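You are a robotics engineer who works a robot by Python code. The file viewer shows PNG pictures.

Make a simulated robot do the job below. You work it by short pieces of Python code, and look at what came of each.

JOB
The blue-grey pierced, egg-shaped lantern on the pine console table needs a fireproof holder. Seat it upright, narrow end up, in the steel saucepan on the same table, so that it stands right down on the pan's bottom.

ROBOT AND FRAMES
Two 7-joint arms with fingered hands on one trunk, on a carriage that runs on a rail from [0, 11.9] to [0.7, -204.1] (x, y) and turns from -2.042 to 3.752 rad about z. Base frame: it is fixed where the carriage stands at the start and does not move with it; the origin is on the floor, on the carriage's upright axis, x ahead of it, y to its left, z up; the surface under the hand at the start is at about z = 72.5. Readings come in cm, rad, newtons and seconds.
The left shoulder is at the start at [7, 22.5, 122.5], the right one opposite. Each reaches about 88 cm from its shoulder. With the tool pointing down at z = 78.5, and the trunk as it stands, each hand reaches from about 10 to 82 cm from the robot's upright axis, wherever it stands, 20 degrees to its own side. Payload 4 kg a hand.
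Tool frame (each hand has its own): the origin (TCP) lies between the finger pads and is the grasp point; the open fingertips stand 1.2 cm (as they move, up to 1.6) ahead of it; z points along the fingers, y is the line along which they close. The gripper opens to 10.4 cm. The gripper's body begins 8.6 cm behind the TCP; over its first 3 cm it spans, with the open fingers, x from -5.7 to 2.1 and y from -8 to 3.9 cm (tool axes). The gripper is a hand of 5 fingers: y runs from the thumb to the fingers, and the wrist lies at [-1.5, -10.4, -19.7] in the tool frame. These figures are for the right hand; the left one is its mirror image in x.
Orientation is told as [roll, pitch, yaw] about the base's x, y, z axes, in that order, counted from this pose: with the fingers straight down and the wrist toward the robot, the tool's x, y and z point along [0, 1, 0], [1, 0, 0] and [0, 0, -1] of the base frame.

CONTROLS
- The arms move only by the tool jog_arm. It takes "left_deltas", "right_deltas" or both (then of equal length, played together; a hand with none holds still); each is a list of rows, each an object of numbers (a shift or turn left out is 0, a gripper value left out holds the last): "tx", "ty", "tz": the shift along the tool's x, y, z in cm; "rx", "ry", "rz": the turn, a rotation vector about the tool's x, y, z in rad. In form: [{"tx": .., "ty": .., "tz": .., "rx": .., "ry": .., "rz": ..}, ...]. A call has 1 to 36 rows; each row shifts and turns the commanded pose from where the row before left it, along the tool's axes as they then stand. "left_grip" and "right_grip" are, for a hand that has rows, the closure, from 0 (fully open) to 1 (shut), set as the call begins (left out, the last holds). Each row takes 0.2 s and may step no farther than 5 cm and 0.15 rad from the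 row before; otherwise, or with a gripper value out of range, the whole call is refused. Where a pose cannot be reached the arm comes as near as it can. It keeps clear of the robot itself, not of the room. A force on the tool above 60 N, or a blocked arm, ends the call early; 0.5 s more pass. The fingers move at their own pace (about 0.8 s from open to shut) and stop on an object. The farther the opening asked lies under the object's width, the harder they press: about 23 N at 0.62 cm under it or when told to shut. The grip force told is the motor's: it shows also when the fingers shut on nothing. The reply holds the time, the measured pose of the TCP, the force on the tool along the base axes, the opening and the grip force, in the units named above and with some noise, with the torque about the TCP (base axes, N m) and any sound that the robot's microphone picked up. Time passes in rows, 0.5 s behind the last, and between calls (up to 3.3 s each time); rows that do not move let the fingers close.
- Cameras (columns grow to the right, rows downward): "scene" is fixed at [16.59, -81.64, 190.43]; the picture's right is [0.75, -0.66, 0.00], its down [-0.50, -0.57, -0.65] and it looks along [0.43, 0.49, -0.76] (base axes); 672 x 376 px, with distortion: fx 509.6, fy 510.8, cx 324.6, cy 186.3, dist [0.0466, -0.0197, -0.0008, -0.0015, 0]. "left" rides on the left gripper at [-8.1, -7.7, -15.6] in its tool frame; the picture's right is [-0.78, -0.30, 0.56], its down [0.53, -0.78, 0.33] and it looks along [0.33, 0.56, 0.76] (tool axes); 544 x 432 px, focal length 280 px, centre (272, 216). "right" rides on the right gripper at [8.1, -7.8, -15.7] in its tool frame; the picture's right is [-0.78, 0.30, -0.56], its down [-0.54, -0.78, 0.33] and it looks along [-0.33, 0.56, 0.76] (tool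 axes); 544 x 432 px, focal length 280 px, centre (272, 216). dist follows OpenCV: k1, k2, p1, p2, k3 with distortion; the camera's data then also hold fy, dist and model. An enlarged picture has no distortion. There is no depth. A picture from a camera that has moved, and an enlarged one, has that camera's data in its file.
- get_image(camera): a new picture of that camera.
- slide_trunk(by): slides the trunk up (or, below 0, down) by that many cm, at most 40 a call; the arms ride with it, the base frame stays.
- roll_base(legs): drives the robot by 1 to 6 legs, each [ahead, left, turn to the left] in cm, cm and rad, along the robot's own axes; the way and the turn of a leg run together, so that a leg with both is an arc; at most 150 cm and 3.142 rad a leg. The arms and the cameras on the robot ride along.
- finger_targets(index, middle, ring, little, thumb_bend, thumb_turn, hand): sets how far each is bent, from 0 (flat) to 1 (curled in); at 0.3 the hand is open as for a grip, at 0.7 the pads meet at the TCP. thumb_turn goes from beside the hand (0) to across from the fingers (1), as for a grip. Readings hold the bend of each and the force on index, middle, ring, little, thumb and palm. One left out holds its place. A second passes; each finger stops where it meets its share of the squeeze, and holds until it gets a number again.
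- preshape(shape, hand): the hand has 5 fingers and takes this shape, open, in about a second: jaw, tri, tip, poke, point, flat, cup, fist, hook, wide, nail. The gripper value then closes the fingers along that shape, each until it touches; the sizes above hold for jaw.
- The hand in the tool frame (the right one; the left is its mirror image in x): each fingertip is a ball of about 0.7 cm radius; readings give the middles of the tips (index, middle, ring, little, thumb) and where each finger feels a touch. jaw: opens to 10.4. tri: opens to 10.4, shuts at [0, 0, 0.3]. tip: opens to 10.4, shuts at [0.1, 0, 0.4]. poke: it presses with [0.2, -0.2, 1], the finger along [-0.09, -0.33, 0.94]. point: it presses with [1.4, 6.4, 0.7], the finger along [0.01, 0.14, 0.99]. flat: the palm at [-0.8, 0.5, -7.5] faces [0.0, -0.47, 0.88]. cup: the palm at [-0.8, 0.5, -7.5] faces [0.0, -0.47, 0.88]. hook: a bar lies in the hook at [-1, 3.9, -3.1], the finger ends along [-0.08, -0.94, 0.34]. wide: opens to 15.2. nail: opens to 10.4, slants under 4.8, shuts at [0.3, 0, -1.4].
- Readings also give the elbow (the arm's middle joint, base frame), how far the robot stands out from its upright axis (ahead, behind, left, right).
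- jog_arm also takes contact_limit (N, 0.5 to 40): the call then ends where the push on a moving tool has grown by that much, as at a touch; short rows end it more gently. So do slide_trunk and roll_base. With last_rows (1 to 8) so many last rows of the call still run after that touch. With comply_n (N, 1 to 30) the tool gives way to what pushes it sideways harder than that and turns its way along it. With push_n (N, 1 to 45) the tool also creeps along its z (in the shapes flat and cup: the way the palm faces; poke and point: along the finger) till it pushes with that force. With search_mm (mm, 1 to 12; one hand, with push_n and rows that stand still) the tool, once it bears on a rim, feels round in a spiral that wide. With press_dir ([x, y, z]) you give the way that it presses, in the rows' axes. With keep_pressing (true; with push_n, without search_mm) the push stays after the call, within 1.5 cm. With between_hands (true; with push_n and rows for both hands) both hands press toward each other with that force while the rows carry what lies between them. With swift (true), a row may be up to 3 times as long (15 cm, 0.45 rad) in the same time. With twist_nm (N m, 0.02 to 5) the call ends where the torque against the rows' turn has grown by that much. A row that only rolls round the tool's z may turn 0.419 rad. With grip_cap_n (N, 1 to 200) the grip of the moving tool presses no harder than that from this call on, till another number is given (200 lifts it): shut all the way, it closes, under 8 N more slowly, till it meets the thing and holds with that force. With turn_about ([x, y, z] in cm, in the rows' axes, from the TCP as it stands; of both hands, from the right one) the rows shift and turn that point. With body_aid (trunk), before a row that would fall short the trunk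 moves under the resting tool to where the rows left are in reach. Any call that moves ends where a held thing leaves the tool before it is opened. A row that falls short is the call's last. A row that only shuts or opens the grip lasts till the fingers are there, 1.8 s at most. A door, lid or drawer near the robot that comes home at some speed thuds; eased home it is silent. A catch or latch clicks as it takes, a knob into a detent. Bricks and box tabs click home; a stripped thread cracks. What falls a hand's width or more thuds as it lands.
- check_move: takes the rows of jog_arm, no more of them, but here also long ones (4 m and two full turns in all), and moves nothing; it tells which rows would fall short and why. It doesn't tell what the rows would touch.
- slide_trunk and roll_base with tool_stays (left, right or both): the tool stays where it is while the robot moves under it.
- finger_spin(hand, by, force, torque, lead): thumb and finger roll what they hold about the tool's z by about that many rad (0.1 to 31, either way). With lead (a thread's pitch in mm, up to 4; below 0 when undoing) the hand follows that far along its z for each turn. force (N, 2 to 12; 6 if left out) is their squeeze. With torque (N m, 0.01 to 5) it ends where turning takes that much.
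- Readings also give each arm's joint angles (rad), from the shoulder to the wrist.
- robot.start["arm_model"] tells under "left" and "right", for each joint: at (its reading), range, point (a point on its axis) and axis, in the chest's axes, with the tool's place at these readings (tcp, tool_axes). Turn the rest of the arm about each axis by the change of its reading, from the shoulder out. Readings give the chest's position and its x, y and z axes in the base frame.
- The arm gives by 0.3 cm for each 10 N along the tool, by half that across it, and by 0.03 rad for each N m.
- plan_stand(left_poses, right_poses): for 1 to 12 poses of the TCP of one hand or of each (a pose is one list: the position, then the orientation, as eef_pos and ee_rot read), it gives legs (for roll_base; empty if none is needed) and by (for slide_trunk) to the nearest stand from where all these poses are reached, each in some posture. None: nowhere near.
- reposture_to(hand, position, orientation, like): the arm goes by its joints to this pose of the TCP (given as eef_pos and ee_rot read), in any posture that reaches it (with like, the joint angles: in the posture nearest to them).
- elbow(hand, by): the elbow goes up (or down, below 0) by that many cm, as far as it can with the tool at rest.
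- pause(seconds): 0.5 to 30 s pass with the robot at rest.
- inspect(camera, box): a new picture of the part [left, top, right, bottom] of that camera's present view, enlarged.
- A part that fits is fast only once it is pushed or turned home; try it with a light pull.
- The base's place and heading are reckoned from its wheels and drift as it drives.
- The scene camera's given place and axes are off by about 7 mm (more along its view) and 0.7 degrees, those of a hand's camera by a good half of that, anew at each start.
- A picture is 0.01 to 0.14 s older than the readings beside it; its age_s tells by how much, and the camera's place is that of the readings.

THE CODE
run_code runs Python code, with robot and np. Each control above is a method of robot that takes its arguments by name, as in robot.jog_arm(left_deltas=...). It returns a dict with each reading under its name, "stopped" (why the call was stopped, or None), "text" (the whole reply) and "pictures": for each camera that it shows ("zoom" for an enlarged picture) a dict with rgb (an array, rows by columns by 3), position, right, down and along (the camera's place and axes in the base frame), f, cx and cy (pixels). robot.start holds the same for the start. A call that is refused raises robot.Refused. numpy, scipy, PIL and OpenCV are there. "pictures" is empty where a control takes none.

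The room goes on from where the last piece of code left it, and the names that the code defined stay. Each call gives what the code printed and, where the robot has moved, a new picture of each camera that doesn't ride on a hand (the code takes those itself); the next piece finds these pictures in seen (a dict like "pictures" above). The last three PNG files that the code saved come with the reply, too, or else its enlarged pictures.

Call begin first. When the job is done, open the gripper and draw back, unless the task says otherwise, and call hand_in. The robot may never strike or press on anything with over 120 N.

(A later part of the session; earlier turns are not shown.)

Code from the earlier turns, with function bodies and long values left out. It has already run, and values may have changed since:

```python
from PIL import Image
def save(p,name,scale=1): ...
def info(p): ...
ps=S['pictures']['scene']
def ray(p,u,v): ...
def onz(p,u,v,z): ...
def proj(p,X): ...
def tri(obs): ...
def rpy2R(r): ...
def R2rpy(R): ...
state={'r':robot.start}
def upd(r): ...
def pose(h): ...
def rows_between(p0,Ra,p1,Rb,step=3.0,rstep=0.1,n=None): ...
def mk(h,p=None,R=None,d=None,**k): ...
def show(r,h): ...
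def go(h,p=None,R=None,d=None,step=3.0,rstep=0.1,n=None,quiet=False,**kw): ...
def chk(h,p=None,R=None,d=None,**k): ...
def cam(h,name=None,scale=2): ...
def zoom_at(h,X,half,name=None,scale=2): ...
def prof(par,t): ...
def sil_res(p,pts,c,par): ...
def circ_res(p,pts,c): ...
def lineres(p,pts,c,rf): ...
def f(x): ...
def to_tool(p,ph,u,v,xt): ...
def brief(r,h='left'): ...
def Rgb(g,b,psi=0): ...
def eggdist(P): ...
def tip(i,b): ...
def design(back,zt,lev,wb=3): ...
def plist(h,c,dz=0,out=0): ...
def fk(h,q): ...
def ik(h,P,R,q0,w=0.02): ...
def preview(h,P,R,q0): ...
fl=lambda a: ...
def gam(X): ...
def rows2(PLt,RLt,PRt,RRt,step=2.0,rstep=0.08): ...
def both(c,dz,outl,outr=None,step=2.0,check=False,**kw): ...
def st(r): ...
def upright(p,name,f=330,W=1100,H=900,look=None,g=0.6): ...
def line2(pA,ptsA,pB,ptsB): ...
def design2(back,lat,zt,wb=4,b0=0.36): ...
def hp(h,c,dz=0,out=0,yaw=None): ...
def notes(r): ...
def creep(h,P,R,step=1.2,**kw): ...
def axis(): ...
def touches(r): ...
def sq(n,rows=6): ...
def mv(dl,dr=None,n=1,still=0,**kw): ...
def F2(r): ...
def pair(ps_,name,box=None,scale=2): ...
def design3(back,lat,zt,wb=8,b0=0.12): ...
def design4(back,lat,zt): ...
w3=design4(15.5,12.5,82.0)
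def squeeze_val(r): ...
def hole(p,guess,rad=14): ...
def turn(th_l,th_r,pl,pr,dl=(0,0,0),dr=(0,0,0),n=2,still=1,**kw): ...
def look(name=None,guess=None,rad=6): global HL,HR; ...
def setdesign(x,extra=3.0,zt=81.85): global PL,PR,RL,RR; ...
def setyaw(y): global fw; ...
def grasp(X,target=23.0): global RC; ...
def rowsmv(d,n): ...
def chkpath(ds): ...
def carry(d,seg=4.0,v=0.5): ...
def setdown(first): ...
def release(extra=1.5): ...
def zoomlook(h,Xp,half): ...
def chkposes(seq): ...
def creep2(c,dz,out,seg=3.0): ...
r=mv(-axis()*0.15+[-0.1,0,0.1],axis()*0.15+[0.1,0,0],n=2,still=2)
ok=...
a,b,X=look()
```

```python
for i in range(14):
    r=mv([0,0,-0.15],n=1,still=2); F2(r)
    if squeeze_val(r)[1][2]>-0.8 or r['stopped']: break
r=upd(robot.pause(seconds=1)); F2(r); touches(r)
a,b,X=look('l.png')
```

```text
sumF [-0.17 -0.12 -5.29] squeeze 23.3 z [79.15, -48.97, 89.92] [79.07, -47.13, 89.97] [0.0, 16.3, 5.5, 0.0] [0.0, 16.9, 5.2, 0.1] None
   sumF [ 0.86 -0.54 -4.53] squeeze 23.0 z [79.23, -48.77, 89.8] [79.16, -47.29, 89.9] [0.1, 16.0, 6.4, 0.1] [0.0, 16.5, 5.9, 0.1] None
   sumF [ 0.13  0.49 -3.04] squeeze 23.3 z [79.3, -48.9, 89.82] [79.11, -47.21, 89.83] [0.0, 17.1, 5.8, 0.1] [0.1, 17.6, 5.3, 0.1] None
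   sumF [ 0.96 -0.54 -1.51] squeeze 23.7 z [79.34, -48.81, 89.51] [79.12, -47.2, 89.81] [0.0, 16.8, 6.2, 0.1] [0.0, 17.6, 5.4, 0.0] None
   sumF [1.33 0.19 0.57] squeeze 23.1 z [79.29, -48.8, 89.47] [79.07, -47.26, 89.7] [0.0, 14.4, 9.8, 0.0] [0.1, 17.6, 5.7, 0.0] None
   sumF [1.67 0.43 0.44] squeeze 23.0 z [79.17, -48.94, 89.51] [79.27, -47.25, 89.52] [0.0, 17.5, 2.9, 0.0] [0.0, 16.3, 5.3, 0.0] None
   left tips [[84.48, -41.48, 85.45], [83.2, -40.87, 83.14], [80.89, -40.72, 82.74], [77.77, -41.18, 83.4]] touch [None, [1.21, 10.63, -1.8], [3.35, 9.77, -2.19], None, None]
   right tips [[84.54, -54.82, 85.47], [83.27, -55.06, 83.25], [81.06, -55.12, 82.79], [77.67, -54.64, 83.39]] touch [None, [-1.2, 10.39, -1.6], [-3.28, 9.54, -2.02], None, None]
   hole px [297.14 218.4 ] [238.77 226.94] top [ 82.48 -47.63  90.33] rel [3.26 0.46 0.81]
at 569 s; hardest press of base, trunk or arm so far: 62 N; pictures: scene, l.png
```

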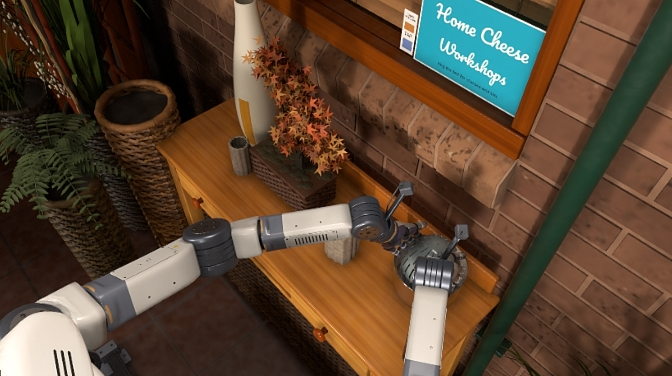

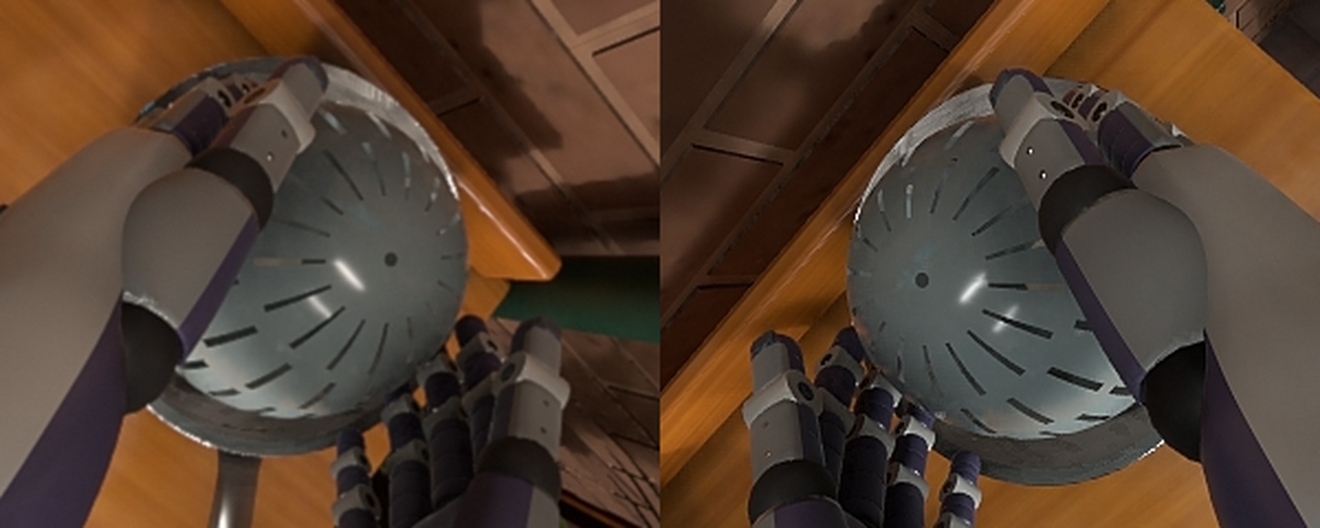

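```python
r=mv(axis()*2.4+[0,0,0.2],-axis()*2.4+[0,0,0.2],n=16,still=2); F2(r)
r=mv(axis()*1.2+[0,0,1.0],-axis()*1.2+[0,0,1.0],n=8,still=2); F2(r)
r=upd(robot.pause(seconds=1.5)); F2(r); touches(r)
a,b,X=look('l.png',guess=X,rad=10)
r=mv([0,0,9],n=15,contact_limit=3); F2(r)
a,b,X=look(guess=X,rad=8); fa,fb=a,b; save(a,'l.png',2); save(b,'r.png',2)
```

```text
sumF [ 0.2   0.33 -4.3 ] squeeze 7.2 z [78.96, -47.86, 89.69] [78.7, -48.28, 89.84] [0.0, 5.6, 0.0, 0.0] [0.0, 5.7, 0.1, 0.0] None
   sumF [ 0.36  0.21 -0.26] squeeze 0.0 z [78.78, -47.17, 91.04] [78.68, -48.9, 91.15] [0.0, 0.0, 0.0, 0.1] [0.1, 0.0, 0.0, 0.0] None
   sumF [-0.19  0.1  -0.22] squeeze -0.1 z [78.79, -47.15, 91.02] [78.68, -48.88, 91.14] [0.0, 0.0, 0.0, 0.0] [0.0, 0.0, 0.0, 0.0] None
   left tips [[84.4, -40.14, 86.57], [83.16, -39.88, 84.31], [80.94, -39.82, 83.87], [77.71, -39.69, 84.49]] touch None
   right tips [[84.27, -55.98, 86.69], [83.08, -56.11, 84.42], [80.91, -56.31, 83.93], [77.55, -55.89, 84.65]] touch None
   hole px [306.08 229.3 ] [234.58 236.06] top [ 82.51 -47.69  90.15] rel [ 3.78  0.33 -0.93]
   sumF [ 0.6 -0.2  0.6] squeeze 0.0 z [78.91, -46.92, 100.02] [78.6, -48.95, 100.02] [0.1, 0.0, 0.1, 0.1] [0.1, 0.0, 0.1, 0.1] None
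   hole px [262.66 222.82] [280.01 226.97] top [ 82.51 -47.79  90.22] rel [ 3.76  0.14 -9.8 ]
at 581 s; hardest press of base, trunk or arm so far: 62 N; pictures: scene, l.png, r.png
```

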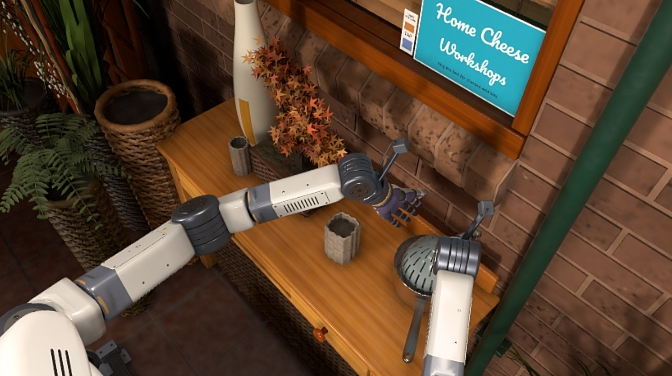

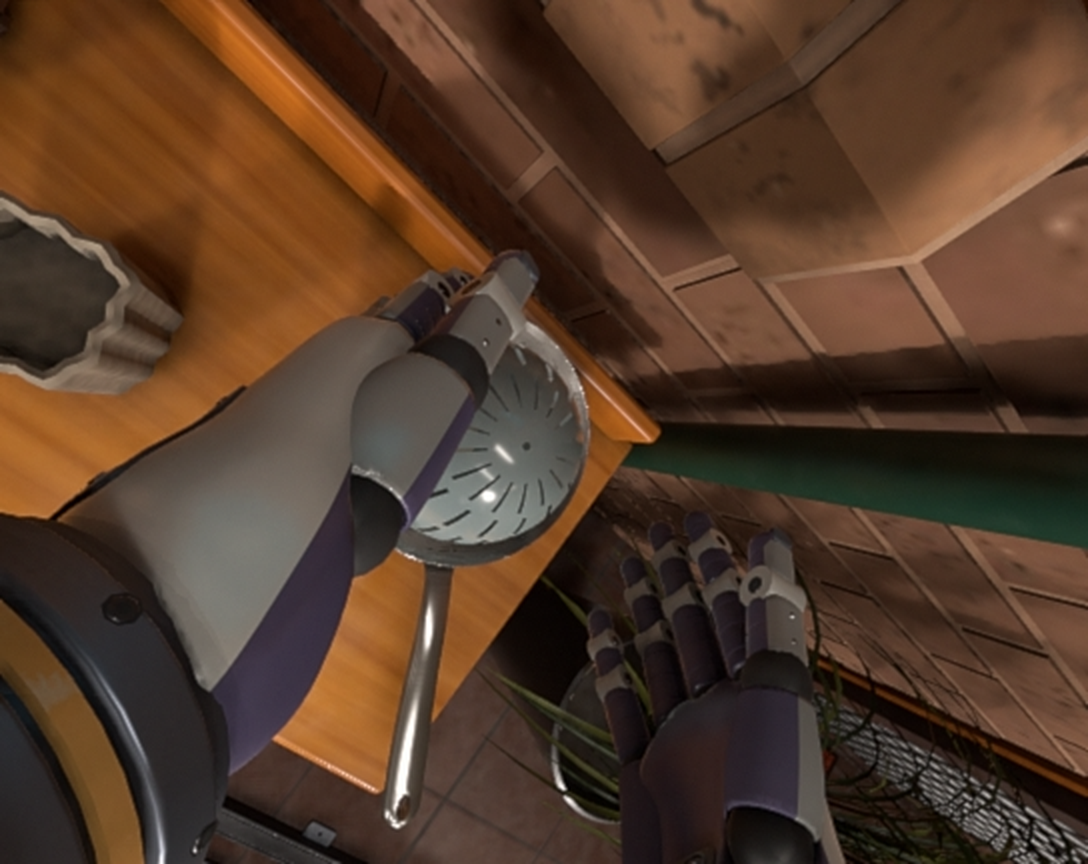

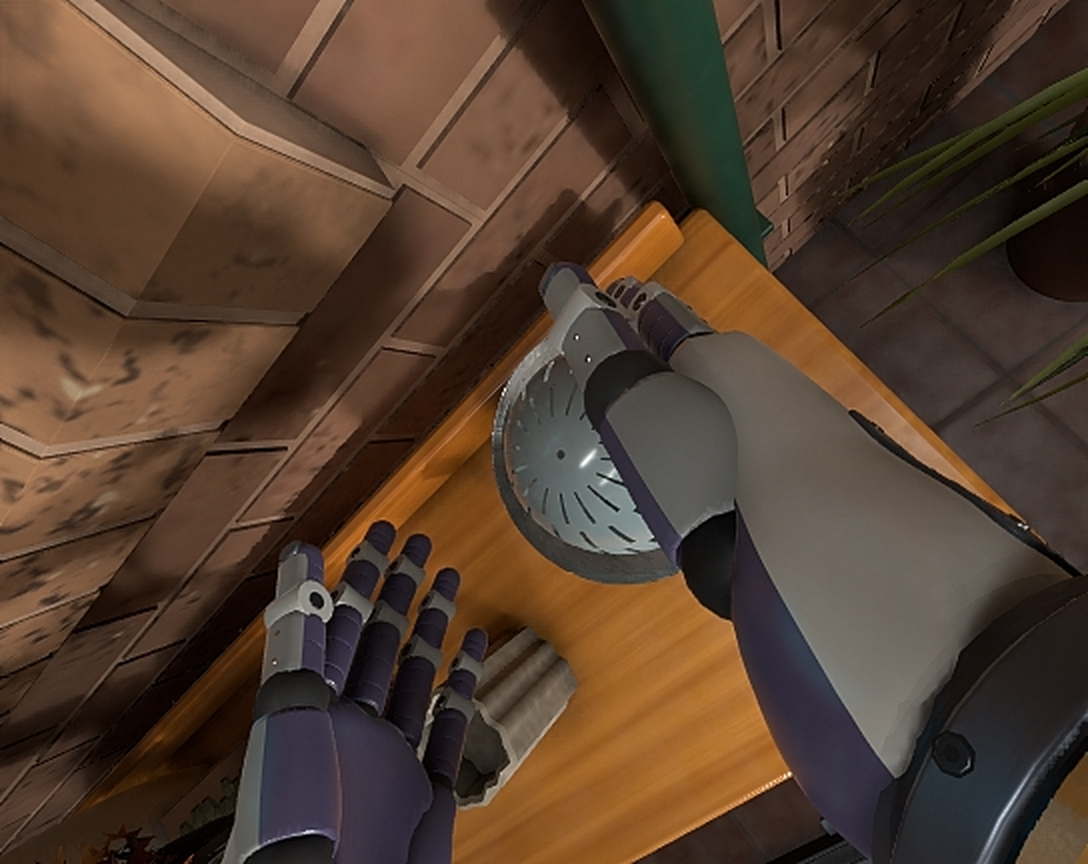

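```python
ok=creep2((64,-46),13.5,2,seg=7)
ca=cam('left'); cb=cam('right')
r=upd(robot.slide_trunk(by=17,tool_stays='both')); notes(r)
r=both((52,-46),14,3,step=1.5,contact_limit=4); st(r)
r=upd(robot.pause(seconds=2))
zf=robot.inspect(camera='scene',box=[370,200,510,370])['pictures']['zoom']; save(zf,'z.png',2)
sf=robot.get_image(camera='scene')['pictures']['scene']
im=np.concatenate([np.asarray(ps['rgb']),np.asarray(sf['rgb'])],0).astype(np.uint8); Image.fromarray(im).resize((1008,1128),Image.LANCZOS).save('a.png')
pa,za=zoom_at('left',[82.4,-47.7,82],75); ua=upright(za,'b.png',f=1900,W=900,H=800,look=[82.4,-47.7,82],g=0.85)
print('axis in side view',proj(ua,[[82.5,-47.7,90.2],[82.5,-47.7,72.9]]))
```

```text
t 599.0 stopped None base [0.25, -48.02, -0.005] chest [0.06, -47.85, 128.95]
  left [48.07, -43.05, 103.07] [-0.919, 0.703, 0.766] F [-1.0, 0.2, -0.2] M [0.02, 0.02, 0.0] ff [0.0, 0.0, 0.1, 0.1, 0.1, 0.1] bend [0.0, 0.0, 0.0, 0.0, 0.32, 0.0]
  right [48.34, -49.0, 103.19] [0.913, 0.711, -0.764] F [0.4, -0.1, 0.8] M [0.0, 0.01, 0.01] ff [0.1, 0.1, 0.1, 0.0, 0.0, 0.0] bend [0.0, 0.0, 0.0, 0.03, 0.7, 0.0]
axis in side view [[448.68 168.77]
 [448.95 600.89]]
at 601 s; hardest press of base, trunk or arm so far: 62 N; pictures: scene, z.png, a.png, b.png
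```

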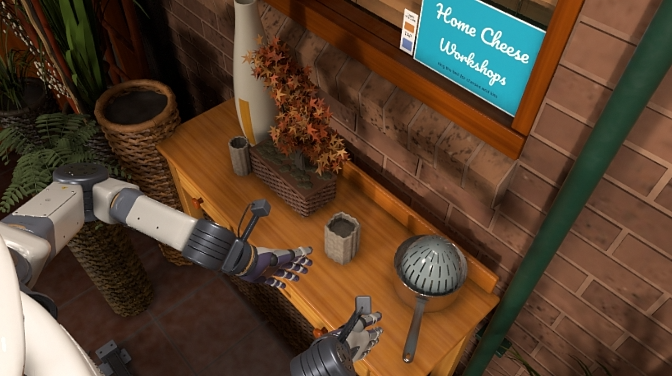

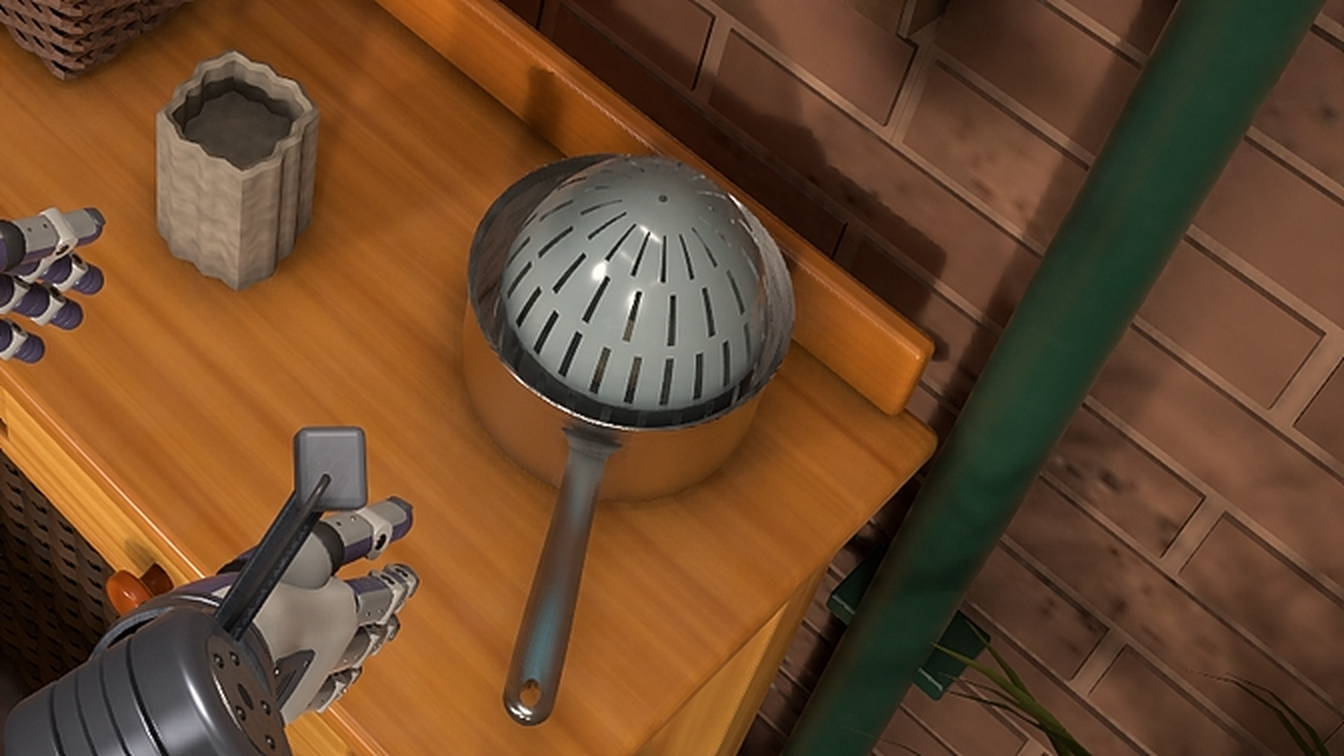

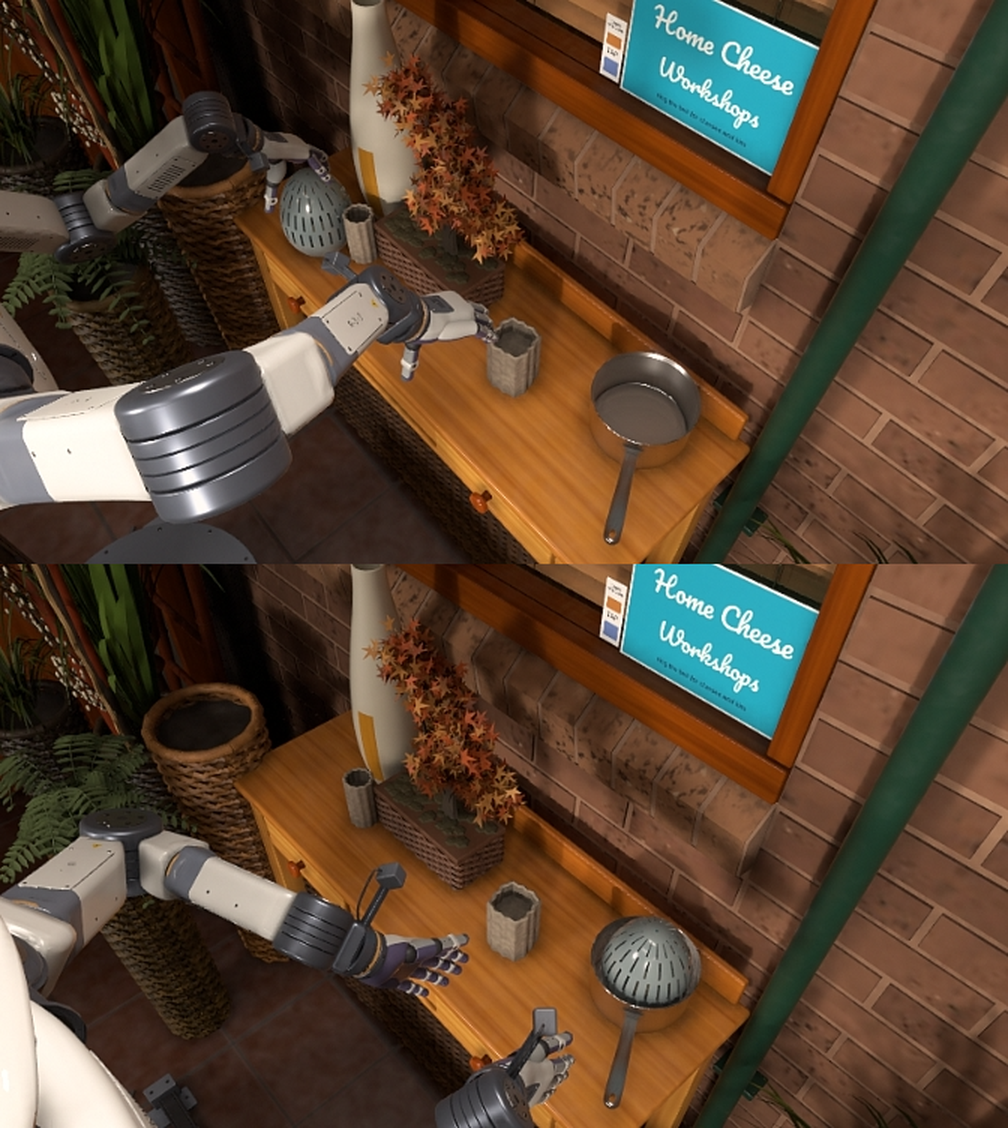

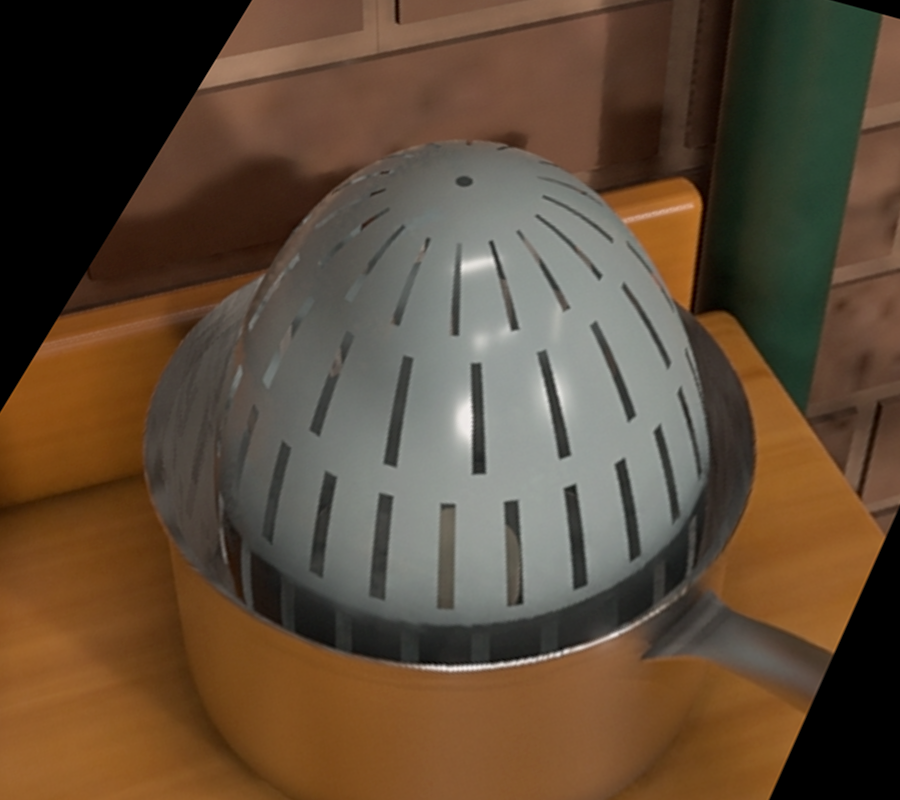

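Request:
hand_in()

```text
Handed in.
```

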